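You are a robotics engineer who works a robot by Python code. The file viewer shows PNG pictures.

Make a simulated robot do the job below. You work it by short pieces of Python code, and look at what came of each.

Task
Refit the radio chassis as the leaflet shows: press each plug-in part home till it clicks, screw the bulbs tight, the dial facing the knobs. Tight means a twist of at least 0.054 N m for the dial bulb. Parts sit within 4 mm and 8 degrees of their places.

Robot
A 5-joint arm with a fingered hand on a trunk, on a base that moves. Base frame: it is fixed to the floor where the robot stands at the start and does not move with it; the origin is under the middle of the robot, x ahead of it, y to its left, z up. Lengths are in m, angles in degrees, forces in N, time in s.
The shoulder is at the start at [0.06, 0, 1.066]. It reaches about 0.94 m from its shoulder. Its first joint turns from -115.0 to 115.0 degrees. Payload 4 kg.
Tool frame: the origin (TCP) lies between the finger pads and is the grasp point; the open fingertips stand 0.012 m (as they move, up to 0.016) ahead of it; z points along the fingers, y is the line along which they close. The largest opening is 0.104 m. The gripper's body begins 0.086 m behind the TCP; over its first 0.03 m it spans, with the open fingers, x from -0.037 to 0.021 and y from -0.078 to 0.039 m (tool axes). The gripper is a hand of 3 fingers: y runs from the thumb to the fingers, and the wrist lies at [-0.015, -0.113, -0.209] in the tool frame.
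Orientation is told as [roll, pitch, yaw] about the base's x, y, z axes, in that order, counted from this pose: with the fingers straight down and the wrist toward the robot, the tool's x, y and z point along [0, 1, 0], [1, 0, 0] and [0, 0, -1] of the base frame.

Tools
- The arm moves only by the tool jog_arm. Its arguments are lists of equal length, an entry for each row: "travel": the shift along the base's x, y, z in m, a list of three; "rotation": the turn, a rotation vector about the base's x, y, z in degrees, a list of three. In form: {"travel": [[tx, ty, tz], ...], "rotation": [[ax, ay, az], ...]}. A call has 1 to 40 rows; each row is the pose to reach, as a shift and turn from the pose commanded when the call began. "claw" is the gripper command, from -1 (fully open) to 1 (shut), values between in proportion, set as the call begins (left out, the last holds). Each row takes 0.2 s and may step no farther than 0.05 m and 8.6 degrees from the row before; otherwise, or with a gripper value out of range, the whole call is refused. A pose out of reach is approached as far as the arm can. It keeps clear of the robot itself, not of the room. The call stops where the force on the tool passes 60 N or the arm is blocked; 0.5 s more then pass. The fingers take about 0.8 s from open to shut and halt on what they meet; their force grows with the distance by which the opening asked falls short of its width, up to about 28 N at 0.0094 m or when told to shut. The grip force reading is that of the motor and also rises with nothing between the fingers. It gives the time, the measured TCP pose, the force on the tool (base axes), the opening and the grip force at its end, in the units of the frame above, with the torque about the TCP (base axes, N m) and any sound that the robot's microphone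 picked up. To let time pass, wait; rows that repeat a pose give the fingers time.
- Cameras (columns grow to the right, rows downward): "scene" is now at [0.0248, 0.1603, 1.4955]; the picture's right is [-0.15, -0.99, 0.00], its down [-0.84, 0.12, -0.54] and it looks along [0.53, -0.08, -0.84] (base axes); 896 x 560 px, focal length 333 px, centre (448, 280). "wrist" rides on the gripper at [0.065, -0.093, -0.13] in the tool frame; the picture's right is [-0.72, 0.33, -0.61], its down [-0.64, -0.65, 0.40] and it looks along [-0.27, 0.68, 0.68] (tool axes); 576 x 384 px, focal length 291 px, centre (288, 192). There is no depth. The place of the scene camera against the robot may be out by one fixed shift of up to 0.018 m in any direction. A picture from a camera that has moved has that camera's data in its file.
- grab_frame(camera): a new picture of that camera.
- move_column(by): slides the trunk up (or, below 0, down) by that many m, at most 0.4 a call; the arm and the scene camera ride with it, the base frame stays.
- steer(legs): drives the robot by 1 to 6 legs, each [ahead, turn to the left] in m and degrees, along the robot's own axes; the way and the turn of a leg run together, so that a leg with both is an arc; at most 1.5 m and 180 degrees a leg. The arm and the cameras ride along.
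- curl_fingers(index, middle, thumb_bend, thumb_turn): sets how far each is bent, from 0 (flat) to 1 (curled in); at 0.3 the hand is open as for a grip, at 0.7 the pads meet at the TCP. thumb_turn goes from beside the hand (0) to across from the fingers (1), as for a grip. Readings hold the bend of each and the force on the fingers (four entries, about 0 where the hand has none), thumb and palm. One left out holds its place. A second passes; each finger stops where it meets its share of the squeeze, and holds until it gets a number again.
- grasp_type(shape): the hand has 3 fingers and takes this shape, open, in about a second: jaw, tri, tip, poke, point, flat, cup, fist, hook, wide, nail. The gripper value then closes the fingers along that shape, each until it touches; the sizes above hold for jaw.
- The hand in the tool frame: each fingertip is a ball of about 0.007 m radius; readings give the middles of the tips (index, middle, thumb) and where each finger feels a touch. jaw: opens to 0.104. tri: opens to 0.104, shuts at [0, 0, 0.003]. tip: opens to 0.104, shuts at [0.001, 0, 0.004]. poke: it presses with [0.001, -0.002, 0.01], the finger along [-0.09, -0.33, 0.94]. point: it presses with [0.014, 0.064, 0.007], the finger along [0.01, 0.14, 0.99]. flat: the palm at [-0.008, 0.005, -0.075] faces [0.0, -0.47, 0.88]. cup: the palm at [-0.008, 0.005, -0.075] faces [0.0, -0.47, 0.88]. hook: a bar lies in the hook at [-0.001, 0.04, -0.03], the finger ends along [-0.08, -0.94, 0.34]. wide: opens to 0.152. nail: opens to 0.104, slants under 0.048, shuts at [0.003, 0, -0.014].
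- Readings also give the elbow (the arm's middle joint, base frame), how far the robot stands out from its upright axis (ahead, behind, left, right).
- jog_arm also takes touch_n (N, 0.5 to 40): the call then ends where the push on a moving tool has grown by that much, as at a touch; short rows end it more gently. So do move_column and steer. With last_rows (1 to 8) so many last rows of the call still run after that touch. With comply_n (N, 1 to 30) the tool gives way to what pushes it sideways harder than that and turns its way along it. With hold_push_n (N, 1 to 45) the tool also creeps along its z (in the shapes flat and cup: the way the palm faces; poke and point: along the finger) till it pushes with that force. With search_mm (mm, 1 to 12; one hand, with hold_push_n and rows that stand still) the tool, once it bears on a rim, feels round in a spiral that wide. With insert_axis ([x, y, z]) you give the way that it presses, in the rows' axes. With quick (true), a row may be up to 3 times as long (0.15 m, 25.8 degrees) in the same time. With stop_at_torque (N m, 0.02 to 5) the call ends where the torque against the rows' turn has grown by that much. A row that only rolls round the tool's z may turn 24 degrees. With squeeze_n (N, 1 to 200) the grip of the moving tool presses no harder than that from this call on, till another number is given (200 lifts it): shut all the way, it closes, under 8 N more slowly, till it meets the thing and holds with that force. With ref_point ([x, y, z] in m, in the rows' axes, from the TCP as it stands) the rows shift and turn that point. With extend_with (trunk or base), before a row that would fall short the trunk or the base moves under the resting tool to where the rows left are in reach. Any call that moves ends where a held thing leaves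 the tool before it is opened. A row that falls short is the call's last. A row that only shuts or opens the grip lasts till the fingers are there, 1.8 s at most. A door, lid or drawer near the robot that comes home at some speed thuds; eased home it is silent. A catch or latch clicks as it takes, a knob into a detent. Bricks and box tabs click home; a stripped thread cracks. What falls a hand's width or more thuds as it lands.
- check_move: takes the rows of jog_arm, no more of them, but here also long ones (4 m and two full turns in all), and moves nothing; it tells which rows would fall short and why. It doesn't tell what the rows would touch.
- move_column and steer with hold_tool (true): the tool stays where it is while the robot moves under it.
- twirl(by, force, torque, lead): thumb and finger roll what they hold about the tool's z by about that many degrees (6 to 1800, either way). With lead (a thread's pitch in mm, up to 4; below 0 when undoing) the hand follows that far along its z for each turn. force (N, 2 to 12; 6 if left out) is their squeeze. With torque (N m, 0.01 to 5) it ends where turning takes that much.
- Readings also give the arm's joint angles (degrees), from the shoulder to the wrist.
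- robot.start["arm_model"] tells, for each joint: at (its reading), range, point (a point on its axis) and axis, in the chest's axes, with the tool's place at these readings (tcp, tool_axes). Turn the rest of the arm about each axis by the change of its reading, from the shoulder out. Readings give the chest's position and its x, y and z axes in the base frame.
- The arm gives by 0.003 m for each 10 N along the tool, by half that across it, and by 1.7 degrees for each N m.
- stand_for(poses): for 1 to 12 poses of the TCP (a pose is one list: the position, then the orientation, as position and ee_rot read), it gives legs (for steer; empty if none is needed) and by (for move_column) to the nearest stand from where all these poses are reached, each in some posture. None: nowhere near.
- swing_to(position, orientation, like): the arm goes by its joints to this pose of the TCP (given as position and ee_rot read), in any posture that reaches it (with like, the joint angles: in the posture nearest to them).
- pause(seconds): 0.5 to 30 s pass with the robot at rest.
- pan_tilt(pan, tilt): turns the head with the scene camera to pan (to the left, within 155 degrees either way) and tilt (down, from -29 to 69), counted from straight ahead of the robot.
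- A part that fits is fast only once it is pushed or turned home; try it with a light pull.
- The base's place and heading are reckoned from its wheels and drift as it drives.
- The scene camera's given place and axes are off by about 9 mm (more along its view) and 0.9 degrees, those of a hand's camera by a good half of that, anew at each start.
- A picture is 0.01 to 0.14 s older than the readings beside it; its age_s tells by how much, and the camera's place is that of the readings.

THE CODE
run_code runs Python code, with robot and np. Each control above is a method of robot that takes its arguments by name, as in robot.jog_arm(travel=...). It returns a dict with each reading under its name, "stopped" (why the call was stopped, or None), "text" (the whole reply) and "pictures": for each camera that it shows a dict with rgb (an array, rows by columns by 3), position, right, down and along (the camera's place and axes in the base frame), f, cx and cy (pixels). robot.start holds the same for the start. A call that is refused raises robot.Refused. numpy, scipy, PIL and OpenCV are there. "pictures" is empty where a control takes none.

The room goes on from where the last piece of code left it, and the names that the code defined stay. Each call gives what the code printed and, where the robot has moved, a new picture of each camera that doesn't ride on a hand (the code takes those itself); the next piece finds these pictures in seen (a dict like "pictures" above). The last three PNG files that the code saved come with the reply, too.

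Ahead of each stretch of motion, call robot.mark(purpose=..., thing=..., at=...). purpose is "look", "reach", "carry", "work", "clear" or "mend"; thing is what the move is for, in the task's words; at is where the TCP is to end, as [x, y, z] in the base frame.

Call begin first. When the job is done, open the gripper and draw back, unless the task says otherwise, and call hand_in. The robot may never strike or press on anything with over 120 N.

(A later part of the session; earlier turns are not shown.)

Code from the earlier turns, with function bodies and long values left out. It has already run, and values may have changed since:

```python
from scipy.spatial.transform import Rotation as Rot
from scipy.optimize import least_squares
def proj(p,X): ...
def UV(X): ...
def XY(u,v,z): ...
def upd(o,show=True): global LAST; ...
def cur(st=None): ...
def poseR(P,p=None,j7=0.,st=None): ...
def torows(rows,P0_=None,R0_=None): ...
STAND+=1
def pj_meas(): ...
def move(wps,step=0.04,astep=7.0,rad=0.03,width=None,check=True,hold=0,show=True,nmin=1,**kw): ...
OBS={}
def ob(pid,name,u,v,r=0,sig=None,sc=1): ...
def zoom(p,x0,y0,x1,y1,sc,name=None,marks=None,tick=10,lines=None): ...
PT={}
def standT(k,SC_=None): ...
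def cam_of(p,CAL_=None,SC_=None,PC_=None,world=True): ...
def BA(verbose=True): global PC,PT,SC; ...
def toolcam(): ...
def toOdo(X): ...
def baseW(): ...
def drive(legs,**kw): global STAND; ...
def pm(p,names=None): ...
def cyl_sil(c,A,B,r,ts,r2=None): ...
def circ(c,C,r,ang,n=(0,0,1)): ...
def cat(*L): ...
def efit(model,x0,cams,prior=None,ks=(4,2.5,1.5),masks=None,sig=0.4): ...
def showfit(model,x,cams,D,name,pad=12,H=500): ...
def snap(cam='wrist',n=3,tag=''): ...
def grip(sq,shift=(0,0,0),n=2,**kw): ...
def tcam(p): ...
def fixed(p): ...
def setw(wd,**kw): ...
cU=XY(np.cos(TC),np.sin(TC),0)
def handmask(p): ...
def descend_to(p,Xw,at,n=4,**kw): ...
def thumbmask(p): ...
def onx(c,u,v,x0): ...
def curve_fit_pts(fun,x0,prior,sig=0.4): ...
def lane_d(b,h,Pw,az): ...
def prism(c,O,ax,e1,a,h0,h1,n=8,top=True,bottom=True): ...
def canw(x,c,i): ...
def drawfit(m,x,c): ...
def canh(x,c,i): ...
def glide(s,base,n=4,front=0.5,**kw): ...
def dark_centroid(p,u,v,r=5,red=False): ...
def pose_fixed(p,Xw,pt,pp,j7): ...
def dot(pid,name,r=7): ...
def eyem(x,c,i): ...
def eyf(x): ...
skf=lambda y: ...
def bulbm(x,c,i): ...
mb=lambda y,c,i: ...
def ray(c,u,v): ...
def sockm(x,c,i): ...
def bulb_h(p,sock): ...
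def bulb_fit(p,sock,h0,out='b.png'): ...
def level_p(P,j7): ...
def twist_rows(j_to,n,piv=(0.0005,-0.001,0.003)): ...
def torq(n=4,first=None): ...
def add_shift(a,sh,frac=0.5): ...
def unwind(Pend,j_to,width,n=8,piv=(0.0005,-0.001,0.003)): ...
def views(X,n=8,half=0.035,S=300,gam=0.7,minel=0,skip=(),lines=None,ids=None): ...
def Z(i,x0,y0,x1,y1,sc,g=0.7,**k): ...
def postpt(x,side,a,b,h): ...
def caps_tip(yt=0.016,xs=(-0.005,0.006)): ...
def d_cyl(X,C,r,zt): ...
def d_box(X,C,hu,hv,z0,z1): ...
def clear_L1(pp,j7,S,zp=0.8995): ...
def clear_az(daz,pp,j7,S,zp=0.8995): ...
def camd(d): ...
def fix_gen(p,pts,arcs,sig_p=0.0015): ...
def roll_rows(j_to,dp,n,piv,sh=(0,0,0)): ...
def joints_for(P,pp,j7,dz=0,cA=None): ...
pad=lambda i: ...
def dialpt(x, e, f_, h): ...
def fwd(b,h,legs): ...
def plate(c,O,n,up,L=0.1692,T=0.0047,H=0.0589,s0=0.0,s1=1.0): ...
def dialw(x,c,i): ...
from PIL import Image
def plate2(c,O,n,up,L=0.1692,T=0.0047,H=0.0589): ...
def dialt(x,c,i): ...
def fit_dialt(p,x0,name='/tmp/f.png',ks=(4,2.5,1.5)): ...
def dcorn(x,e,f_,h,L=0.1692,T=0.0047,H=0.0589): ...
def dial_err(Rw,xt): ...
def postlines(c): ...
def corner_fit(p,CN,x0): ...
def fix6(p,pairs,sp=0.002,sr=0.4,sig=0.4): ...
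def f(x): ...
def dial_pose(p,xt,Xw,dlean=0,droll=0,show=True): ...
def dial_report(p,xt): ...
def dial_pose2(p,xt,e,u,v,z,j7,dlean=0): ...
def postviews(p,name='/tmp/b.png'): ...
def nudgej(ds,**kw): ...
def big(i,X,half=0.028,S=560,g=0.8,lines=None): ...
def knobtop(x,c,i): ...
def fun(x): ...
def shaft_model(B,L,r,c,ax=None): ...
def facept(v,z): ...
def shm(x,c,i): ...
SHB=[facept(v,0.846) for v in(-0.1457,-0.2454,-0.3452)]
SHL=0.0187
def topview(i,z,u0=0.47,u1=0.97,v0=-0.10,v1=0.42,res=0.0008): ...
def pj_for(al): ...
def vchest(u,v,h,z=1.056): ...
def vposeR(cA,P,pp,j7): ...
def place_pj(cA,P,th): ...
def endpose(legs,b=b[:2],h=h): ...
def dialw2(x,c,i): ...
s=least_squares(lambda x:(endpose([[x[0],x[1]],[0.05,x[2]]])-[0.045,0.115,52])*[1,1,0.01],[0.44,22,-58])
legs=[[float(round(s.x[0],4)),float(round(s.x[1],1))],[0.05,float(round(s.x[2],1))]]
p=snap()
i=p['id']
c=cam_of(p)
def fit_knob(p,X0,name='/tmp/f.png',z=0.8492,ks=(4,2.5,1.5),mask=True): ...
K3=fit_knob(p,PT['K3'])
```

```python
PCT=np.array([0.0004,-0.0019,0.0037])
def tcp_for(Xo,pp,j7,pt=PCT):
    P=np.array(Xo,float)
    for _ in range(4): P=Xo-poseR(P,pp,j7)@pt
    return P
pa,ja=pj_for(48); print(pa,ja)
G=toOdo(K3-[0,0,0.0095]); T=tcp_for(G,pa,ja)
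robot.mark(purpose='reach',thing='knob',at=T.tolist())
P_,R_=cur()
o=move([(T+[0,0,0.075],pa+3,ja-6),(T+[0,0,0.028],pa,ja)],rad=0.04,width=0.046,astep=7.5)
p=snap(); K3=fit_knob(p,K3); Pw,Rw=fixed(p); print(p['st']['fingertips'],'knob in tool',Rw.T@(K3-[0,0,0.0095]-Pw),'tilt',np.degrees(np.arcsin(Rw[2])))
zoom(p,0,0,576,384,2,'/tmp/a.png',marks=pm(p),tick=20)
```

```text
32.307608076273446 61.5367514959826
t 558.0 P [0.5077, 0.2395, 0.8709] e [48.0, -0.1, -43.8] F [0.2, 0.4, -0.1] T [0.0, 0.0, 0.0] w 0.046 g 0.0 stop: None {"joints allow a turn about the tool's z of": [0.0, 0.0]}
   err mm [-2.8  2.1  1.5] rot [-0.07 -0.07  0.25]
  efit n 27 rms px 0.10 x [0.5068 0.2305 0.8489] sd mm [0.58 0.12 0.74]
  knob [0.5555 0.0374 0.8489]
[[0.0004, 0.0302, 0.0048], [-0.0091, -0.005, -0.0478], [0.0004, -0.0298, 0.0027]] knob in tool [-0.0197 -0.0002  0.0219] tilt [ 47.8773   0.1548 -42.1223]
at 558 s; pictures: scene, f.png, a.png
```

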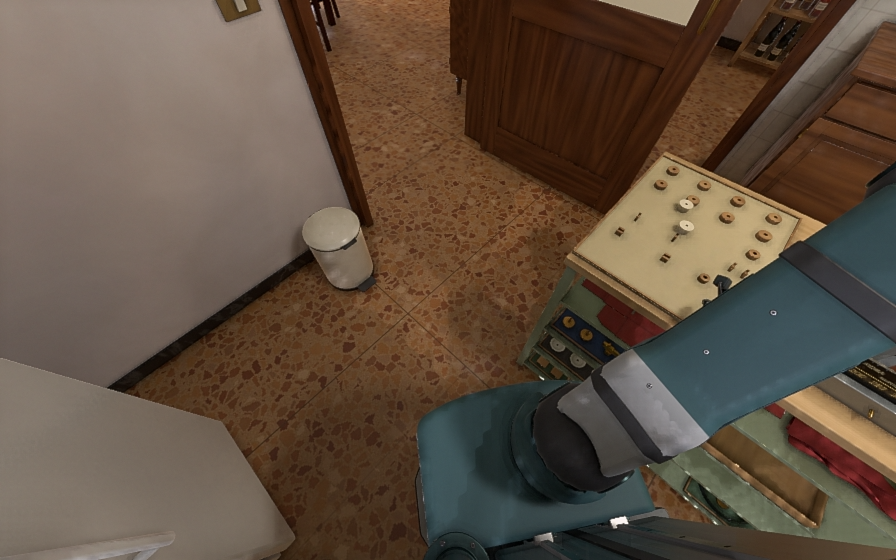

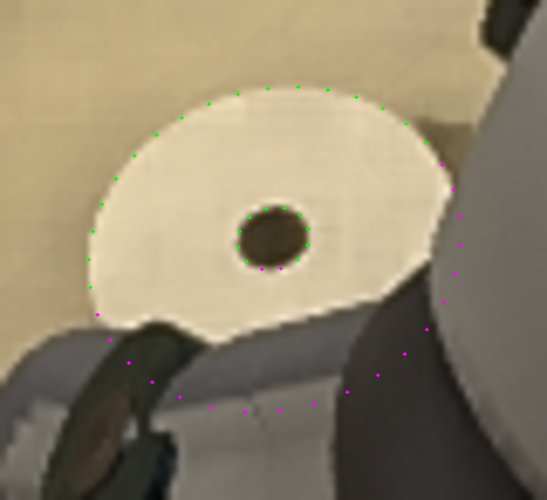

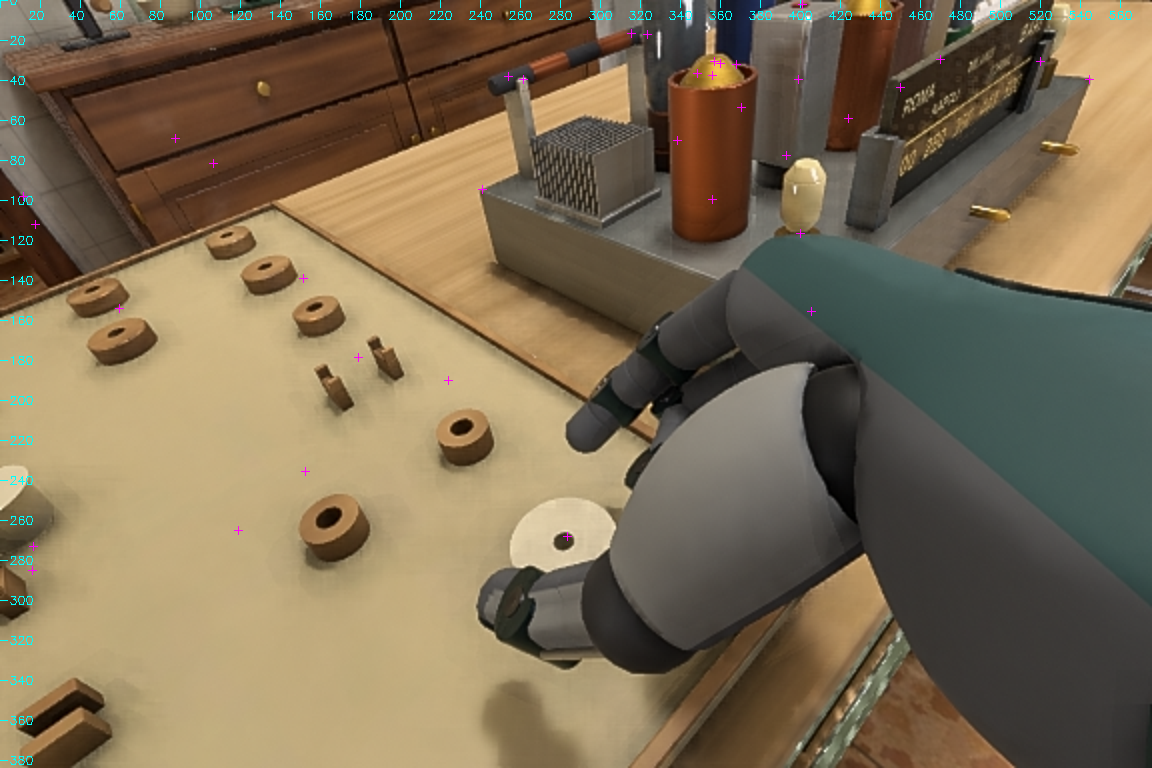

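```python
pL=p; c=cam_of(p)
ln=[(proj(c,np.array([B,B-cU*SHL])),(255,0,255)) for B in SHB]+[(proj(c,np.array([facept(-0.15,z),facept(-0.404,z)])),(0,255,0)) for z in(0.8702,0.820)]
Image.fromarray(Z(p['id'],420,10,560,150,7,lines=ln+postlines(c),tick=10)).save('/tmp/b.png')
o=descend_to(p,K3-[0,0,0.0095],PCT,n=5,touch_n=4)
p=snap(); K3=fit_knob(p,K3); Pw,Rw=fixed(p); print(p['st']['fingertips'],'knob in tool',Rw.T@(K3-[0,0,0.0095]-Pw),'off',UV(K3-[0,0,0.0095]-Pw-Rw@PCT))
zoom(p,200,150,380,330,5,'/tmp/a.png',tick=10)
```

```text
go mm [  0.8  -1.6 -27.1]
t 559.5 P [0.5105, 0.2373, 0.8438] e [47.8, -0.2, -44.0] F [0.4, -0.4, 0.0] T [-0.01, 0.0, -0.04] w 0.046 g 0.1 stop: None {"joints allow a turn about the tool's z of": [0.0, 0.0]}
  efit n 45 rms px 0.13 x [0.5075 0.229  0.8496] sd mm [0.26 0.07 0.33]
  knob [0.5556 0.0358 0.8496]
[[0.0004, 0.0302, 0.0048], [-0.0091, -0.005, -0.0478], [0.0004, -0.0298, 0.0027]] knob in tool [-0.0005 -0.0029  0.0043] off [-0.0006  0.0008 -0.0011]
at 560 s; pictures: scene, b.png, f.png, a.png
```

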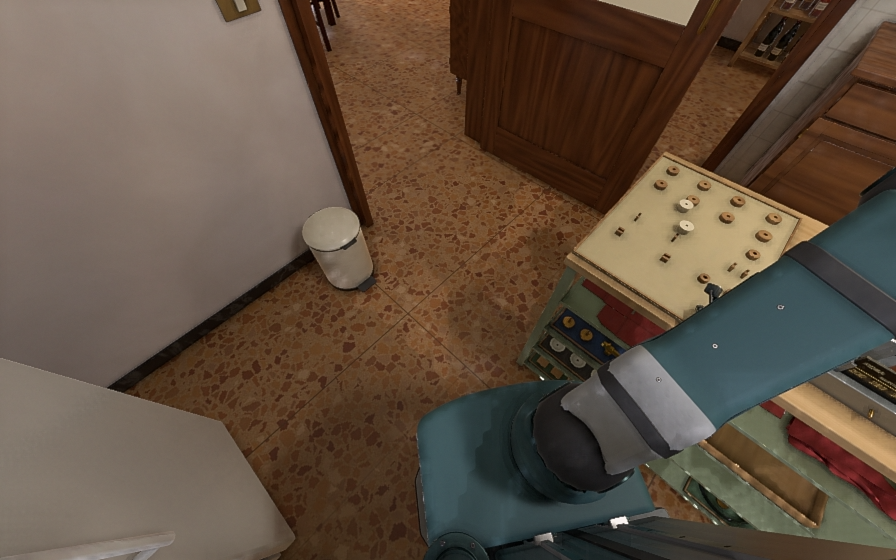

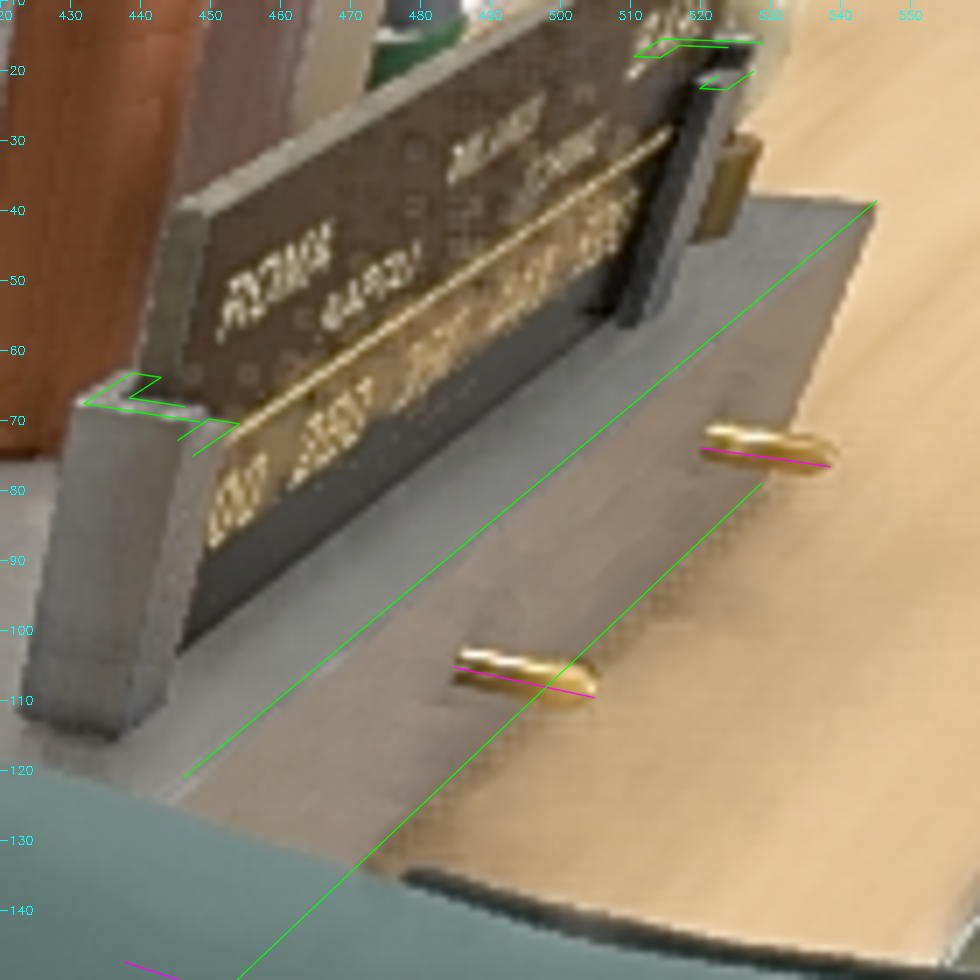

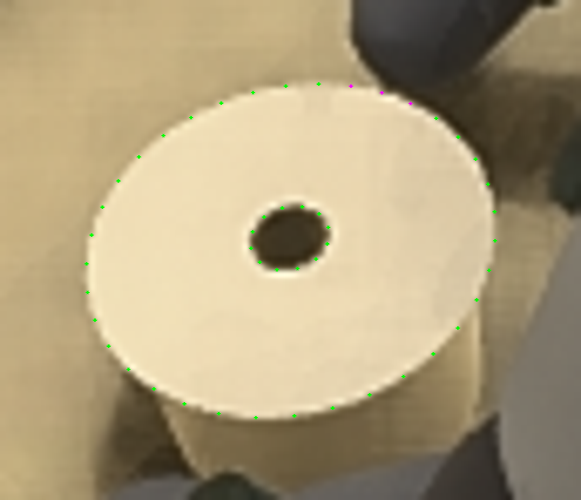

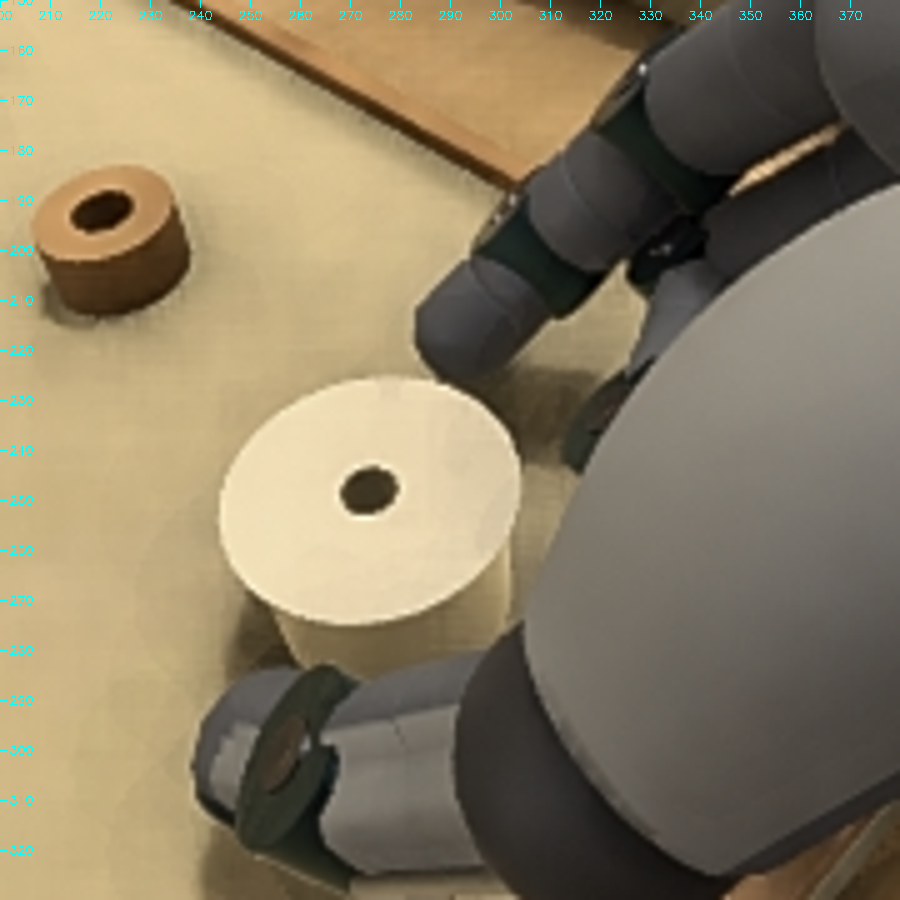

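```python
Rz,t=standT(STAND)
o=grip(6,shift=Rz.T@XY(-0.0003,0.0004,-0.0011),n=1)
p=snap()
def kaxis(x): return np.array([np.sin(x[3])*np.cos(x[4]),np.sin(x[4]),-np.cos(x[3])*np.cos(x[4])])
def knobt(x,c,i):
    """x: middle of the hole's mouth in the tool, theta, phi"""
    k=kaxis(x); C=x[:3]; d=c['position']-C; el=np.degrees(np.arcsin(d@k/np.linalg.norm(d)))
    L=[]
    if el>4:
        L.append(circ(c,C,0.0171,np.arange(0,360,10),k))
        if el>15: L.append(circ(c,C,0.0033,np.arange(0,360,30),k))
    else: L.append(circ(c,C,0.0171,np.arange(-80,81,8),k))
    L.append(cyl_sil(c,C-k*0.019,C-k*0.007,0.0138,np.linspace(0,1,5),0.0148))
    return cat(*L)
def fit_held(p,x0,name='/tmp/f.png',ks=(3,2,1.5),prior=(0.002,0.002,0.002,0.1,0.05)):
    c=tcam(p); x,D=efit(knobt,x0,[c],prior=prior,ks=ks,masks=[thumbmask(p)]); showfit(knobt,x,[c],D,name,pad=20,H=560)
    print('  mouth mm',(x[:3]*1000).round(1),'theta,phi',np.degrees(x[3:]).round(1)); return x
th=np.radians(48); xk=fit_held(p,np.r_[PCT+0.0095*kaxis([0,0,0,th,0]),th,0])
```

```text
t 560.2 P [0.51, 0.2376, 0.8431] e [47.9, -0.2, -43.9] F [-1.4, 0.5, 0.8] T [0.01, -0.01, 0.03] w 0.0362 g 0.1 stop: None {"joints allow a turn about the tool's z of": [0.0, 0.0]}
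   fingers [0.1, 0.0, 0.0, 0.0, 0.0, 0.0] [[-0.0004, 0.0255, 0.0038], [-0.0091, -0.005, -0.0478], [-0.0006, -0.0242, 0.0034]] {}
  efit n 54 rms px 0.21 x [ 0.008   0.0003 -0.0035  0.8448  0.0105] sd mm [0.19 0.29 0.41 6.66 7.31]
  mouth mm [ 8.   0.3 -3.5] theta,phi [48.4  0.6]
at 560 s; pictures: scene, f.png
```

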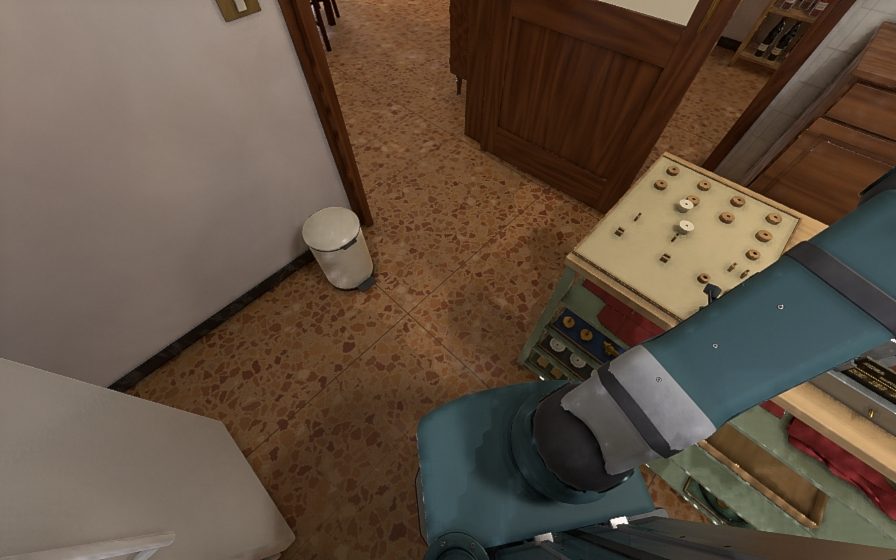

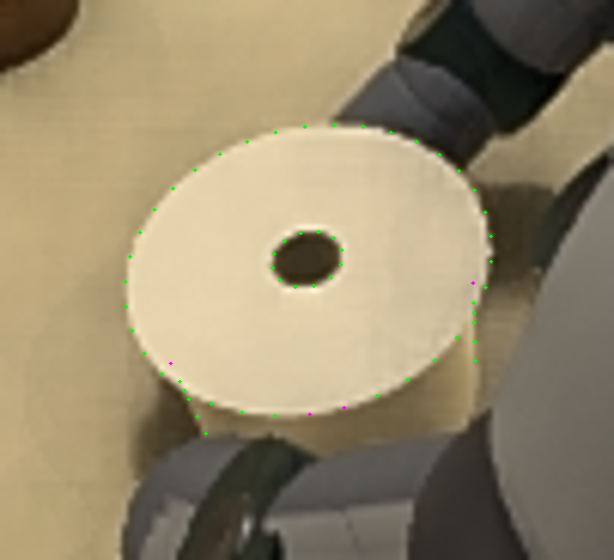

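```python
o=grip(6,n=1)
p=snap(); xk=fit_held(p,xk)
T=np.array(o['fingertips']); k=kaxis(xk); m=(T[0]+T[2])/2; d=m-xk[:3]; print('pinch below mouth',-d@k,'off axis',d-k*(d@k))
```

```text
t 561.1 P [0.5101, 0.2376, 0.8431] e [47.9, -0.2, -43.9] F [-0.3, 0.7, 0.2] T [0.04, -0.01, 0.0] w 0.0291 g 6.2 stop: None {'mean force': [-0.04, -0.01, -0.15], 'touch': [[0.0003, 0.016, 0.0021], None, [0.0015, -0.0144, 0.0031]], "joints allow a turn about the tool's z of": [0.0, 0.0]}
   fingers [3.9, 0.0, 0.0, 0.1, 3.8, 0.0] [[-0.0007, 0.0209, 0.003], [-0.0092, -0.003, -0.0507], [0.0006, -0.0196, 0.0034]] {'touch': [[0.0003, 0.016, 0.0021], None, [0.0015, -0.0144, 0.0031]]}
  efit n 47 rms px 0.19 x [ 0.0079  0.0008 -0.0039  0.8403  0.005 ] sd mm [0.2  0.31 0.43 7.17 9.83]
  mouth mm [ 7.9  0.8 -3.9] theta,phi [48.1  0.3]
pinch below mouth 0.010653104739584352 off axis [-0.     -0.0001 -0.    ]
at 561 s; pictures: scene, f.png
```

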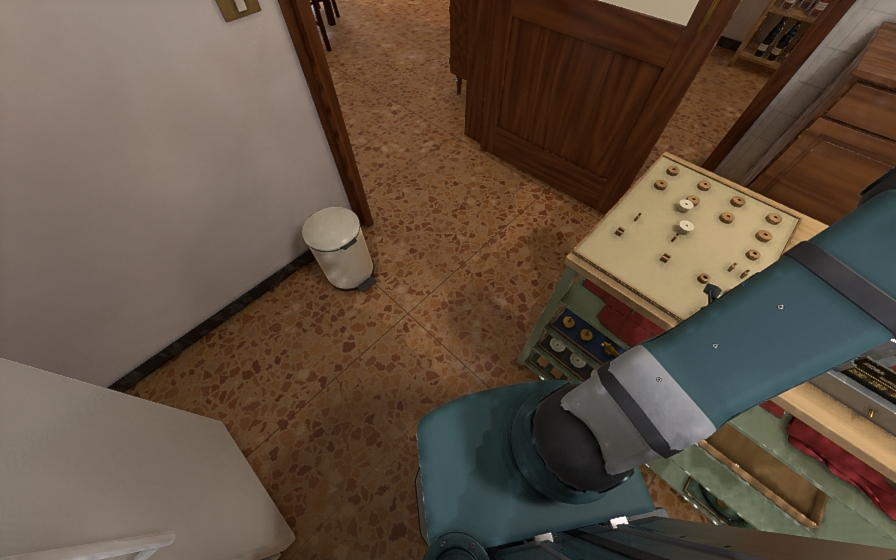

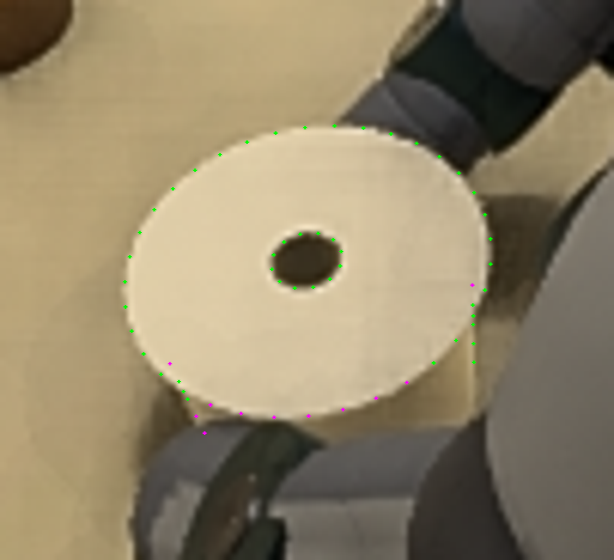

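```python
ALS=np.arange(-35,66,1.); PJ=np.array([pj_for(a) for a in ALS])
def pjal(a): return float(np.interp(a,ALS,PJ[:,0])),float(np.interp(a,ALS,PJ[:,1]))
def al_now(): return float(np.degrees(np.arcsin(cur()[1][2,0])))
def al_rows(a0,a1,path,pc,astep=7.8):
    """rows that tilt the level pinch from a0 to a1 while the pinch point follows path(t) (shift, base axes)"""
    P_,R_=cur(); p0,j0=pj_meas(); R0_=poseR(P_,p0,j0); C0=P_+R0_@pc; dp,dj=p0-pjal(a0)[0],j0-pjal(a0)[1]
    ts=np.linspace(0,1,201); W=[]
    for t in ts:
        pp,j7=pjal(a0+(a1-a0)*t); pp+=dp*(1-t); j7+=dj*(1-t); P=tcp_for(C0+path(t),pp,j7,pc); W.append((P,poseR(P,pp,j7)))
    cost=np.r_[0,np.cumsum([max(Rot.from_matrix(W[i+1][1]@W[i][1].T).magnitude()*57.3/astep,np.linalg.norm(W[i+1][0]-W[i][0])/0.035) for i in range(200)])]
    n=int(np.ceil(cost[-1]))+1; u=np.r_[0.5,np.arange(1.5,n-1,1.),n-1][:n]/(n-1)*cost[-1]
    return torows([W[int(round(np.interp(x,cost,np.arange(201))))] for x in u],P_,R0_)
pc=m.copy(); zpin0=(cur()[0]+cur()[1]@pc)[2]; hp=0.0219-0.01065; zfloor=zpin0-hp; print('floor by the knob',zfloor)
robot.mark(purpose='carry',thing='knob',at=toOdo(SHB[2]-cU*0.014).tolist())
sm=lambda t:0.5-0.5*np.cos(np.pi*np.clip(t,0,1))
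a=al_rows(al_now(),-23,lambda t:np.array([0,0,0.012*np.sin(np.pi/2*min(1,t/0.3))-0.003*sm((t-0.7)/0.3)]),pc)
print(len(a['travel']),robot.check_move(**a)['text'][:80])
o=upd(robot.jog_arm(**a,squeeze_n=8)); print(o['finger forces'],o['fingertips'])
p=snap(); xk=fit_held(p,xk); print('pinch over floor',(cur()[0]+cur()[1]@pc)[2]-zfloor,al_now())
zoom(p,0,0,576,384,2,'/tmp/a.png',tick=20)
```

```text
floor by the knob 0.8283422594312538
15 every row is in reach
fingertips at the last pose, as now bent (base frame): [[0
t 564.5 P [0.5121, 0.2403, 0.8515] e [-23.0, -0.1, 33.5] F [0.4, -1.3, 0.3] T [0.02, 0.03, 0.0] w 0.0279 g 8.0 stop: None {'touch': [[-0.0003, 0.0164, 0.0018], None, [0.0006, -0.014, 0.0028]], "joints allow a turn about the tool's z of": [0.0, 0.0]}
[5.8, 0.0, 0.0, 0.0, 5.8, 0.1] [[-0.0001, 0.0199, 0.0032], [-0.0088, -0.0021, -0.058], [-0.0009, -0.02, 0.0031]]
  efit n 44 rms px 0.22 x [ 0.0072  0.0011 -0.003   0.8493 -0.0109] sd mm [ 0.22  0.33  0.47  8.71 10.64]
  mouth mm [ 7.2  1.1 -3. ] theta,phi [48.7 -0.6]
pinch over floor 0.019851936124030134 -23.001130972203764
at 565 s; pictures: scene, f.png, a.png
```

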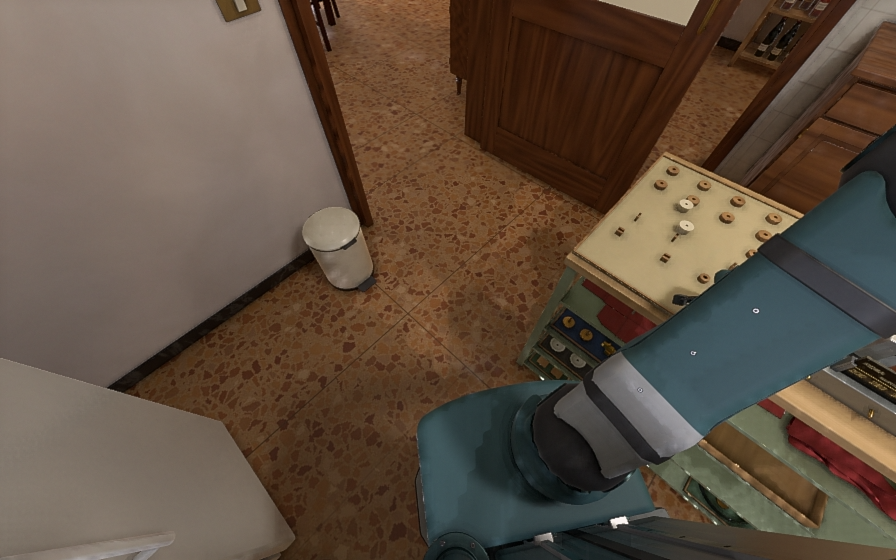

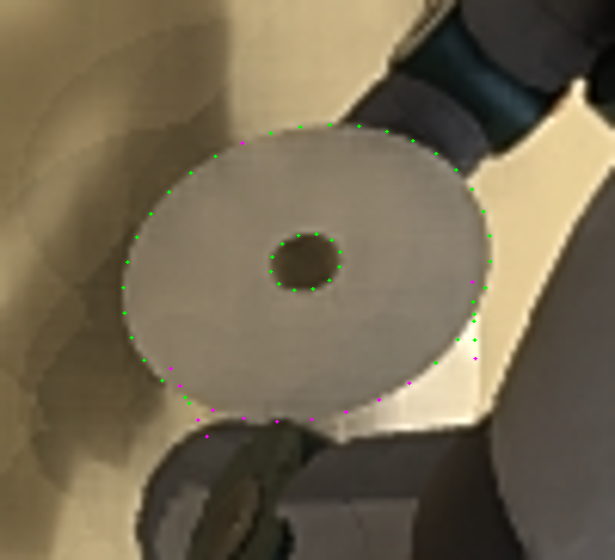

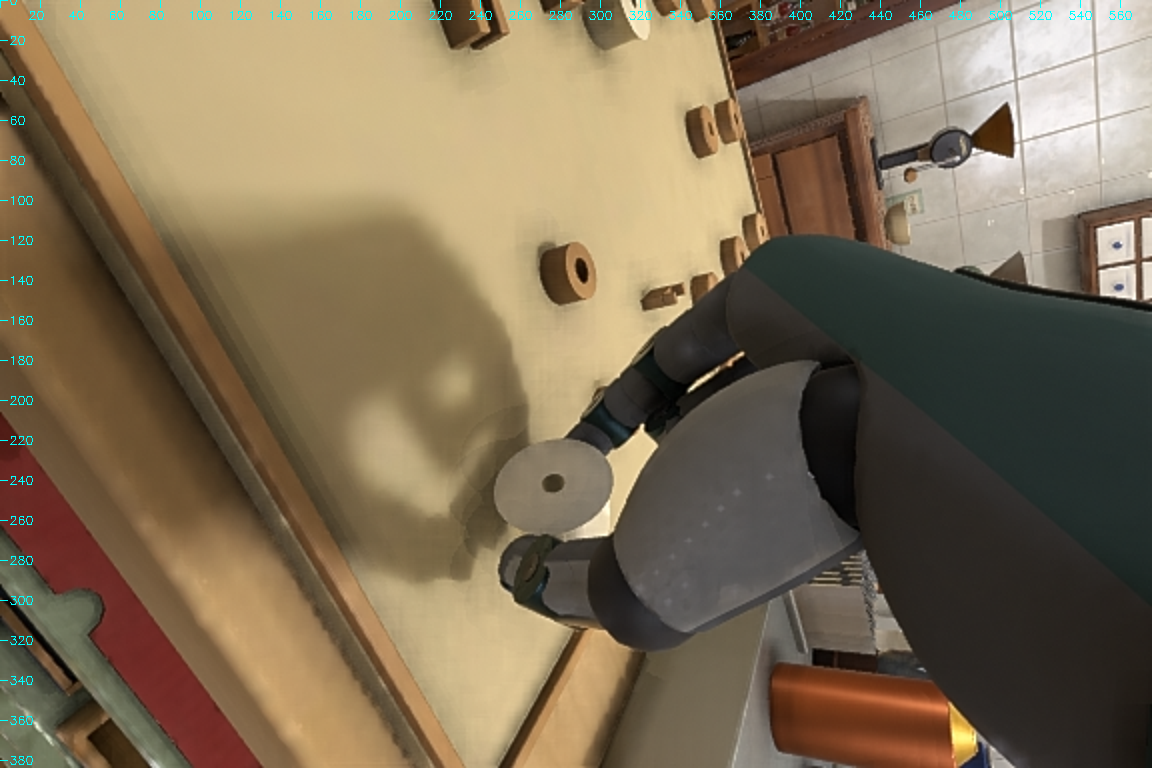

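```python
o=nudgej([(0,0,-z,0,0) for z in(1.8,3.4,4.8,6.0,7.2,8.4,9.6)],touch_n=3.5); print(o['fingertips'])
p=snap(); x0=xk.copy(); x0[3]+=np.radians(6); x0[:3]=pc+0.0100*kaxis(x0); xk=fit_held(p,x0,ks=(4,2.5,1.5)); print('pinch over floor',(cur()[0]+cur()[1]@pc)[2]-zfloor,al_now())
```

```text
t 566.2 P [0.5116, 0.2396, 0.8435] e [-22.9, 0.0, 33.4] F [-1.3, 0.9, 3.0] T [0.03, 0.05, 0.03] w 0.0272 g 7.5 stop: None {'touch': [[0.0005, 0.0165, 0.0031], None, [0.0008, -0.0127, 0.003]], "joints allow a turn about the tool's z of": [0.0, 0.0]}
  F bench [-0.9  1.3  3. ] [5.7, 0.0, 0.0, 0.1, 6.5, 0.0] HEARD None
[[0.0012, 0.0196, 0.0028], [-0.0088, -0.0021, -0.058], [0.0002, -0.0175, 0.0026]]
  efit n 46 rms px 0.29 x [ 0.0091  0.0017 -0.0042  1.0531 -0.0535] sd mm [0.21 0.34 0.47 7.1  9.66]
  mouth mm [ 9.1  1.7 -4.2] theta,phi [60.3 -3.1]
pinch over floor 0.01096965134900274 -22.928397922906314
at 566 s; pictures: scene, f.png
```

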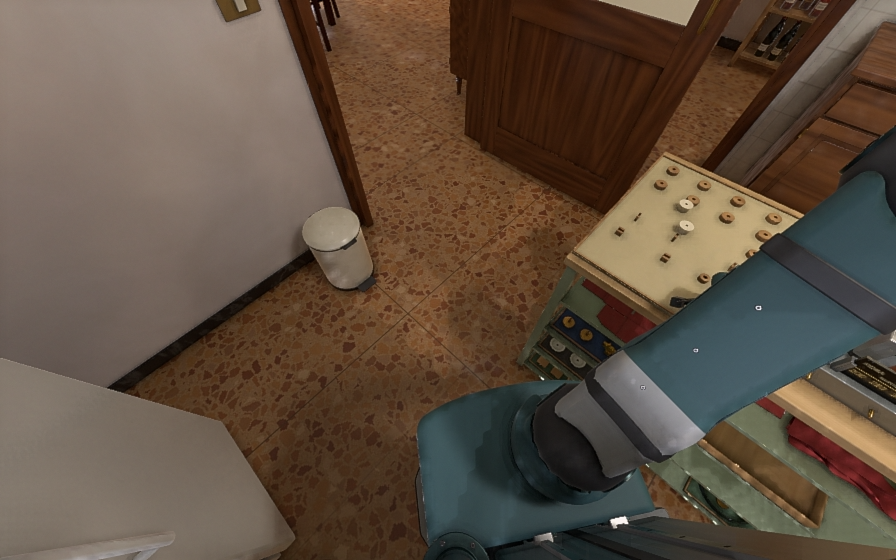

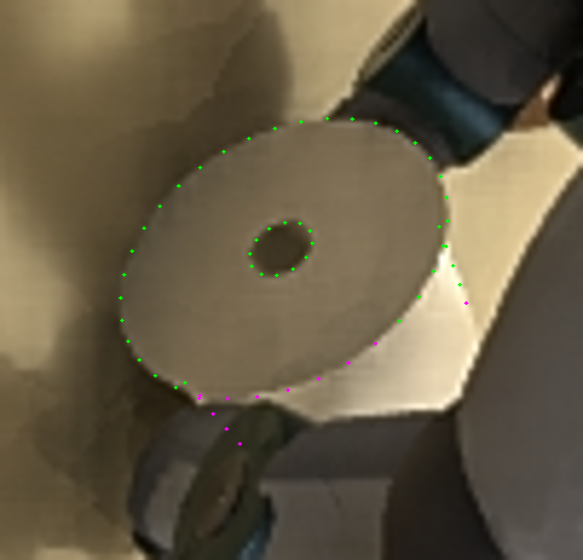

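```python
def knob_state(xk,o):
    T=np.array(o['fingertips']); k=kaxis(xk); m=(T[0]+T[2])/2; d=m-xk[:3]; R=cur()[1]
    print('  pinch',(m*1000).round(1),'behind mouth %.1f'%(-d@k*1000),'off axis',((d-k*(d@k))*1000).round(1),'knob tilt from up %.1f'%np.degrees(np.arccos((R@k)[2])),'alpha %.1f'%al_now(),'F',np.round(o['force'],1),o['finger forces'])
a=al_rows(al_now(),15,lambda t:np.array([0,0,0.0014*min(1,t/0.15)]),pc)
print(len(a['travel']),robot.check_move(**a)['text'][:30])
o=upd(robot.jog_arm(**a))
p=snap(); print('pinch over floor',(cur()[0]+cur()[1]@pc)[2]-zfloor,al_now())
x0=xk.copy(); x0[3]=np.radians(82+al_now()); x0[4]=0; x0[:3]=np.array([0.0002,0.001,0.0015])+0.0100*kaxis(x0)
zoom(p,200,170,340,310,6,'/tmp/a.png',tick=10,marks=[tuple(u) for u in knobt(x0,tcam(p),0)[0]])
xk=fit_held(p,x0,ks=(4,2.5,1.5)); knob_state(xk,o)
```

```text
10 every row is in reach
fingerti
t 568.6 P [0.5109, 0.2389, 0.8446] e [15.1, -0.4, -17.2] F [0.6, 1.2, 2.3] T [-0.01, -0.05, 0.01] w 0.0266 g 7.8 stop: None {'touch': [[0.0016, 0.0157, 0.0022], None, [0.0018, -0.0121, 0.0032]], "joints allow a turn about the tool's z of": [0.0, 0.0]}
pinch over floor 0.011629937366326781 15.133217117027998
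Traceback (most recent call last):
  File "code246", line 10, in <module>
    xk=fit_held(p,x0,ks=(4,2.5,1.5)); knob_state(xk,o)
  File "code242", line 16, in fit_held
    c=tcam(p); x,D=efit(knobt,x0,[c],prior=prior,ks=ks,masks=[thumbmask(p)]); showfit(knobt,x,[c],D,name,pad=20,H=560)
                   ~~~~^^^^^^^^^^^^^^^^^^^^^^^^^^^^^^^^^^^^^^^^^^^^^^^^^^^^^
  File "code17", line 70, in efit
    s=least_squares(f,x,x_scale=0.001); x=s.x
  File "code17", line 67, in f
    r=[(((model(x,c,i)[0]-D[i][0])*D[i][1]).sum(1)*D[i][2])/sig for i,c in enumerate(cams)]
          ~~~~~~~~~~~~~~~^~~~~~~~
ValueError: operands could not be broadcast together with shapes (58,2) (46,2)
at 569 s; pictures: scene, a.png
```

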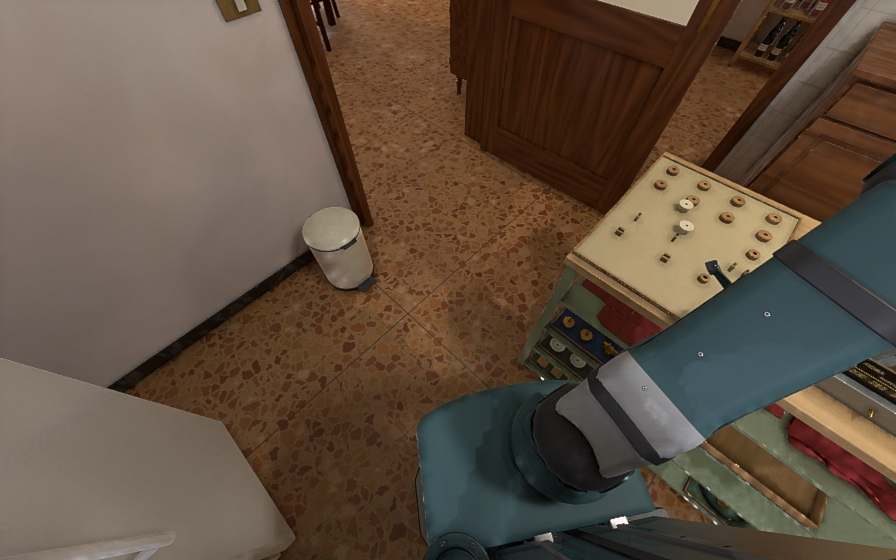

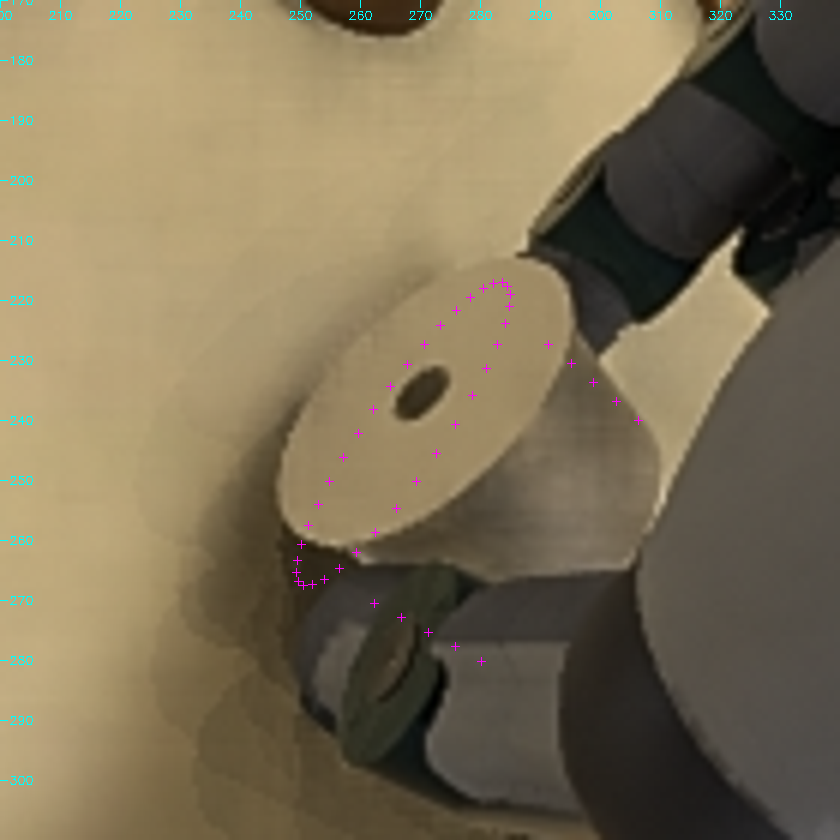

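```python
def knob_model(mode):
    def m(x,c,i):
        k=kaxis(x); C=x[:3]; L=[]
        if mode>=1: L.append(circ(c,C,0.0171,np.arange(0,360,10),k))
        else: L.append(circ(c,C,0.0171,np.arange(100,261,8),k))
        if mode>=2: L.append(circ(c,C,0.0033,np.arange(0,360,30),k))
        L.append(cyl_sil(c,C-k*0.019,C-k*0.007,0.0138,np.linspace(0,1,5),0.0148))
        return cat(*L)
    return m
def fit_held(p,x0,name='/tmp/f.png',ks=(3,2,1.5),prior=(0.002,0.002,0.002,0.1,0.05),mode=None):
    c=tcam(p); d=c['position']-x0[:3]; el=np.degrees(np.arcsin(d@kaxis(x0)/np.linalg.norm(d)))
    m=knob_model(mode if mode is not None else 2 if el>15 else 1 if el>4 else 0)
    x,D=efit(m,x0,[c],prior=prior,ks=ks,masks=[thumbmask(p)]); showfit(m,x,[c],D,name,pad=20,H=560)
    print('  mouth mm',(x[:3]*1000).round(1),'theta,phi',np.degrees(x[3:]).round(1)); return x
c=tcam(p)
rim=[(246.5,250),(250,258.5),(256,260.8),(268,256),(280,247),(290,235),(295.3,223),(293,215),(286,212),(275,216),(263,225),(252,238)]
def fun(x): return [(circ(c,x[:3],0.0171,np.arange(-5,366,1.),kaxis(x))[0],rim),(circ(c,x[:3],0.0033,np.arange(-5,366,2.),kaxis(x))[0],[(266,238.5),(274.5,231.5),(268,233),(272.5,237.8)])]
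xk=curve_fit_pts(fun,[0.011,0.002,-0.003,1.4,0],[0.003,0.003,0.003,0.3,0.1])
xk=fit_held(p,xk); knob_state(xk,o); print(o['fingertips'])
```

```text
fit [ 0.0126  0.0014 -0.0036  1.3771 -0.0106] sd [0.0004 0.0006 0.0009 0.0083 0.0087] res px [ 0.5 -0.5  0.5 -0.2 -0.2 -0.   0.4 -0.2  0.5 -0.  -0.3 -0.2 -0.2 -0.4  0.5  0.7]
  efit n 53 rms px 0.18 x [ 0.0122  0.0016 -0.003   1.3362 -0.028 ] sd mm [0.19 0.34 0.46 4.6  5.26]
  mouth mm [12.2  1.6 -3. ] theta,phi [76.6 -1.6]
  pinch [0.7 0.8 2.8] behind mouth 12.5 off axis [ 0.7 -1.2  2.9] knob tilt from up 61.5 alpha 15.1 F [0.6 1.2 2.3] [5.9, 0.0, 0.0, 0.0, 5.7, 0.0]
[[0.0012, 0.0191, 0.003], [-0.0088, -0.0021, -0.058], [0.0002, -0.0175, 0.0026]]
at 569 s; pictures: f.png
```

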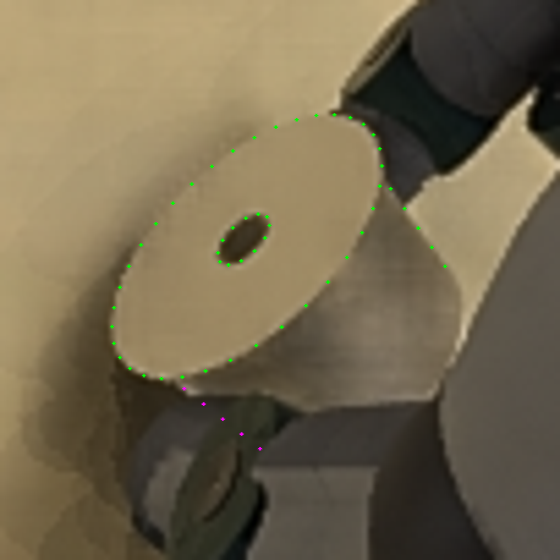

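```python
print(onx(toolcam(),375,150,0.014).round(4),onx(toolcam(),330,170,0.012).round(4))
o=setw(0.037)
p=snap(); Pw,Rw=fixed(p)
x0=xk.copy(); x0[3]=np.radians(82.6+al_now()); x0[4]=0; x0[:3]=np.array([0.0007,0.0008,0.0028])+0.0064*np.array([np.cos(np.radians(15)),0,np.sin(np.radians(15))])+Rw.T@[0,0,0.002]+0.0107*kaxis(x0)
zoom(p,200,170,340,310,6,'/tmp/a.png',tick=10,marks=[tuple(u) for u in knob_model(1)(x0,tcam(p),0)[0]])
```

```text
[ 0.014   0.0219 -0.0738] [ 0.012  0.036 -0.039]
t 569.8 P [0.5115, 0.2384, 0.8442] e [15.0, -0.3, -17.0] F [0.0, 0.4, 0.0] T [0.01, 0.02, 0.0] w 0.0368 g 0.1 stop: None {'mean force': [-0.13, 0.25, 0.66], "joints allow a turn about the tool's z of": [0.0, 0.0]}
at 570 s; pictures: scene, a.png
```

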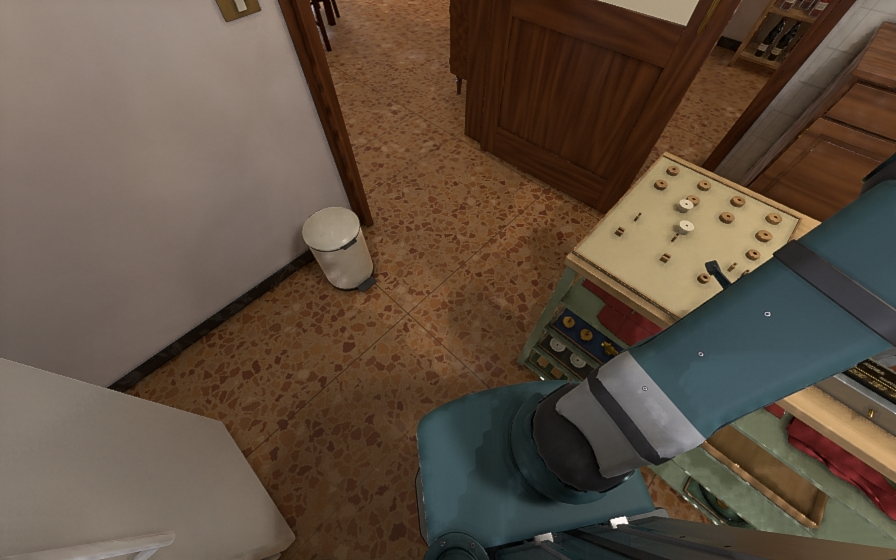

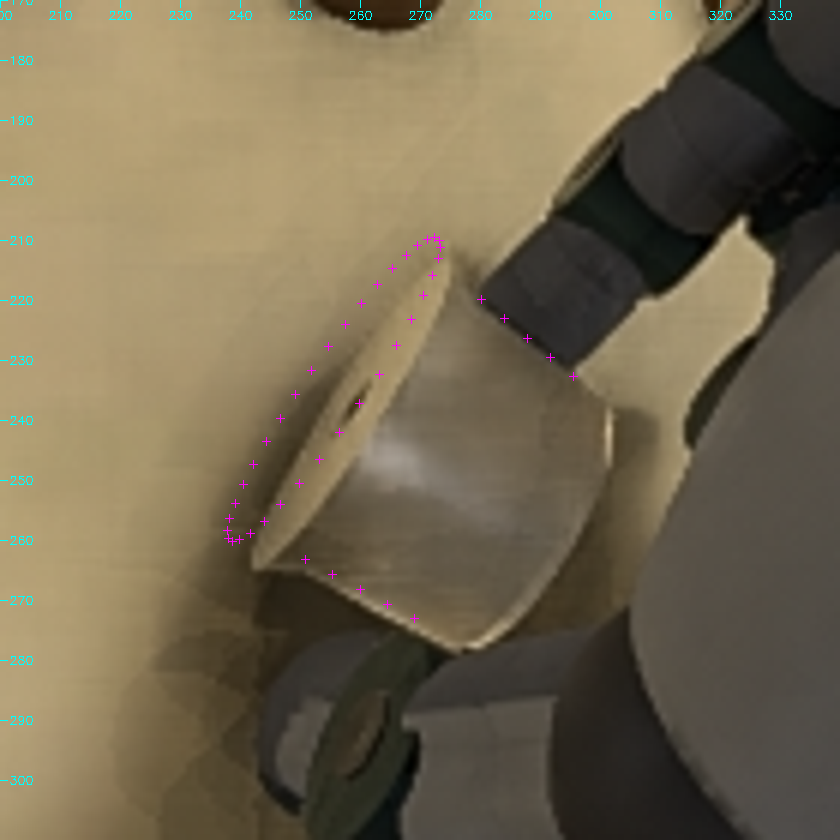

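```python
c=tcam(p)
rim=[(274.7,211.5),(242.0,264.0),(274,218),(268,231),(260,244),(252,255.5),(245,263.5),(268,217),(260,228),(252,241),(245,255)]
def fun(x):
    k=kaxis(x); C=x[:3]
    return [(circ(c,C,0.0171,np.arange(-5,366,0.5),k)[0],rim),(cyl_sil(c,C-k*0.020,C-k*0.004,x[5],np.linspace(-0.1,1.1,60),x[6])[0],[(280.3,219.2),(288,225.5),(295.5,231.8),(300.5,236.5),(251,265.3),(259,270),(266,274),(273,278.0)]),
            (circ(c,C-k*x[7],x[5]-0.0003,np.arange(-100,100,0.5),k)[0],[(302,243),(300,252),(295,262),(288,272),(281,277.5)])]
xx=curve_fit_pts(fun,np.r_[x0,0.0138,0.015,0.021],[0.003,0.003,0.003,0.2,0.1,0.002,0.002,0.002])
def knob_model(mode):
    def m(x,c,i):
        k=kaxis(x); C=x[:3]; L=[]
        if mode>=1: L.append(circ(c,C,0.0171,np.arange(0,360,10),k))
        else: L.append(circ(c,C,0.0171,np.arange(-84,85,6),k))
        if mode>=2: L.append(circ(c,C,0.0033,np.arange(0,360,30),k))
        else: L.append(circ(c,C-k*KP[2],KP[0]-0.0003,np.arange(-70,71,10),k))
        L.append(cyl_sil(c,C-k*0.020,C-k*0.004,KP[0],np.linspace(0.08,0.9,7),KP[1]))
        return cat(*L)
    return m
KP=xx[5:8]
xk=fit_held(p,xx[:5],ks=(1.5,1.2),mode=1); kW=Rw@kaxis(xk); MW=Pw+Rw@xk[:3]
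print('axis elev',np.degrees(np.arcsin(kW[2])),'az',np.degrees(np.arctan2(*UV(kW)[[1,0]])),'mouth',UV(MW),'pinch pt',UV(MW-kW*0.0105))
```

```text
fit [ 0.0163 -0.0014  0.0017  1.7516 -0.0128  0.0139  0.0152  0.0212] sd [0.0005 0.0009 0.0013 0.0061 0.0059 0.0002 0.0002 0.0002] res px [ 0.7 -0.5 -0.2  0.  -0.1  0.   0.1  0.5  0.2 -0.1 -0.6  0.5  0.2 -0.2 -0.8  0.7  0.1 -0.4 -0.9 -0.8  0.2  0.4  0.5 -0.4]
  efit n 57 rms px 0.19 x [ 0.0152 -0.0003  0.0037  1.7518 -0.0073] sd mm [0.15 0.27 0.36 3.37 3.5 ]
  mouth mm [15.2 -0.3  3.7] theta,phi [100.4  -0.4]
axis elev 4.580959415526365 az 53.62889542850825 mouth [0.5647 0.0462 0.8434] pinch pt [0.5585 0.0378 0.8425]
at 570 s; pictures: f.png
```

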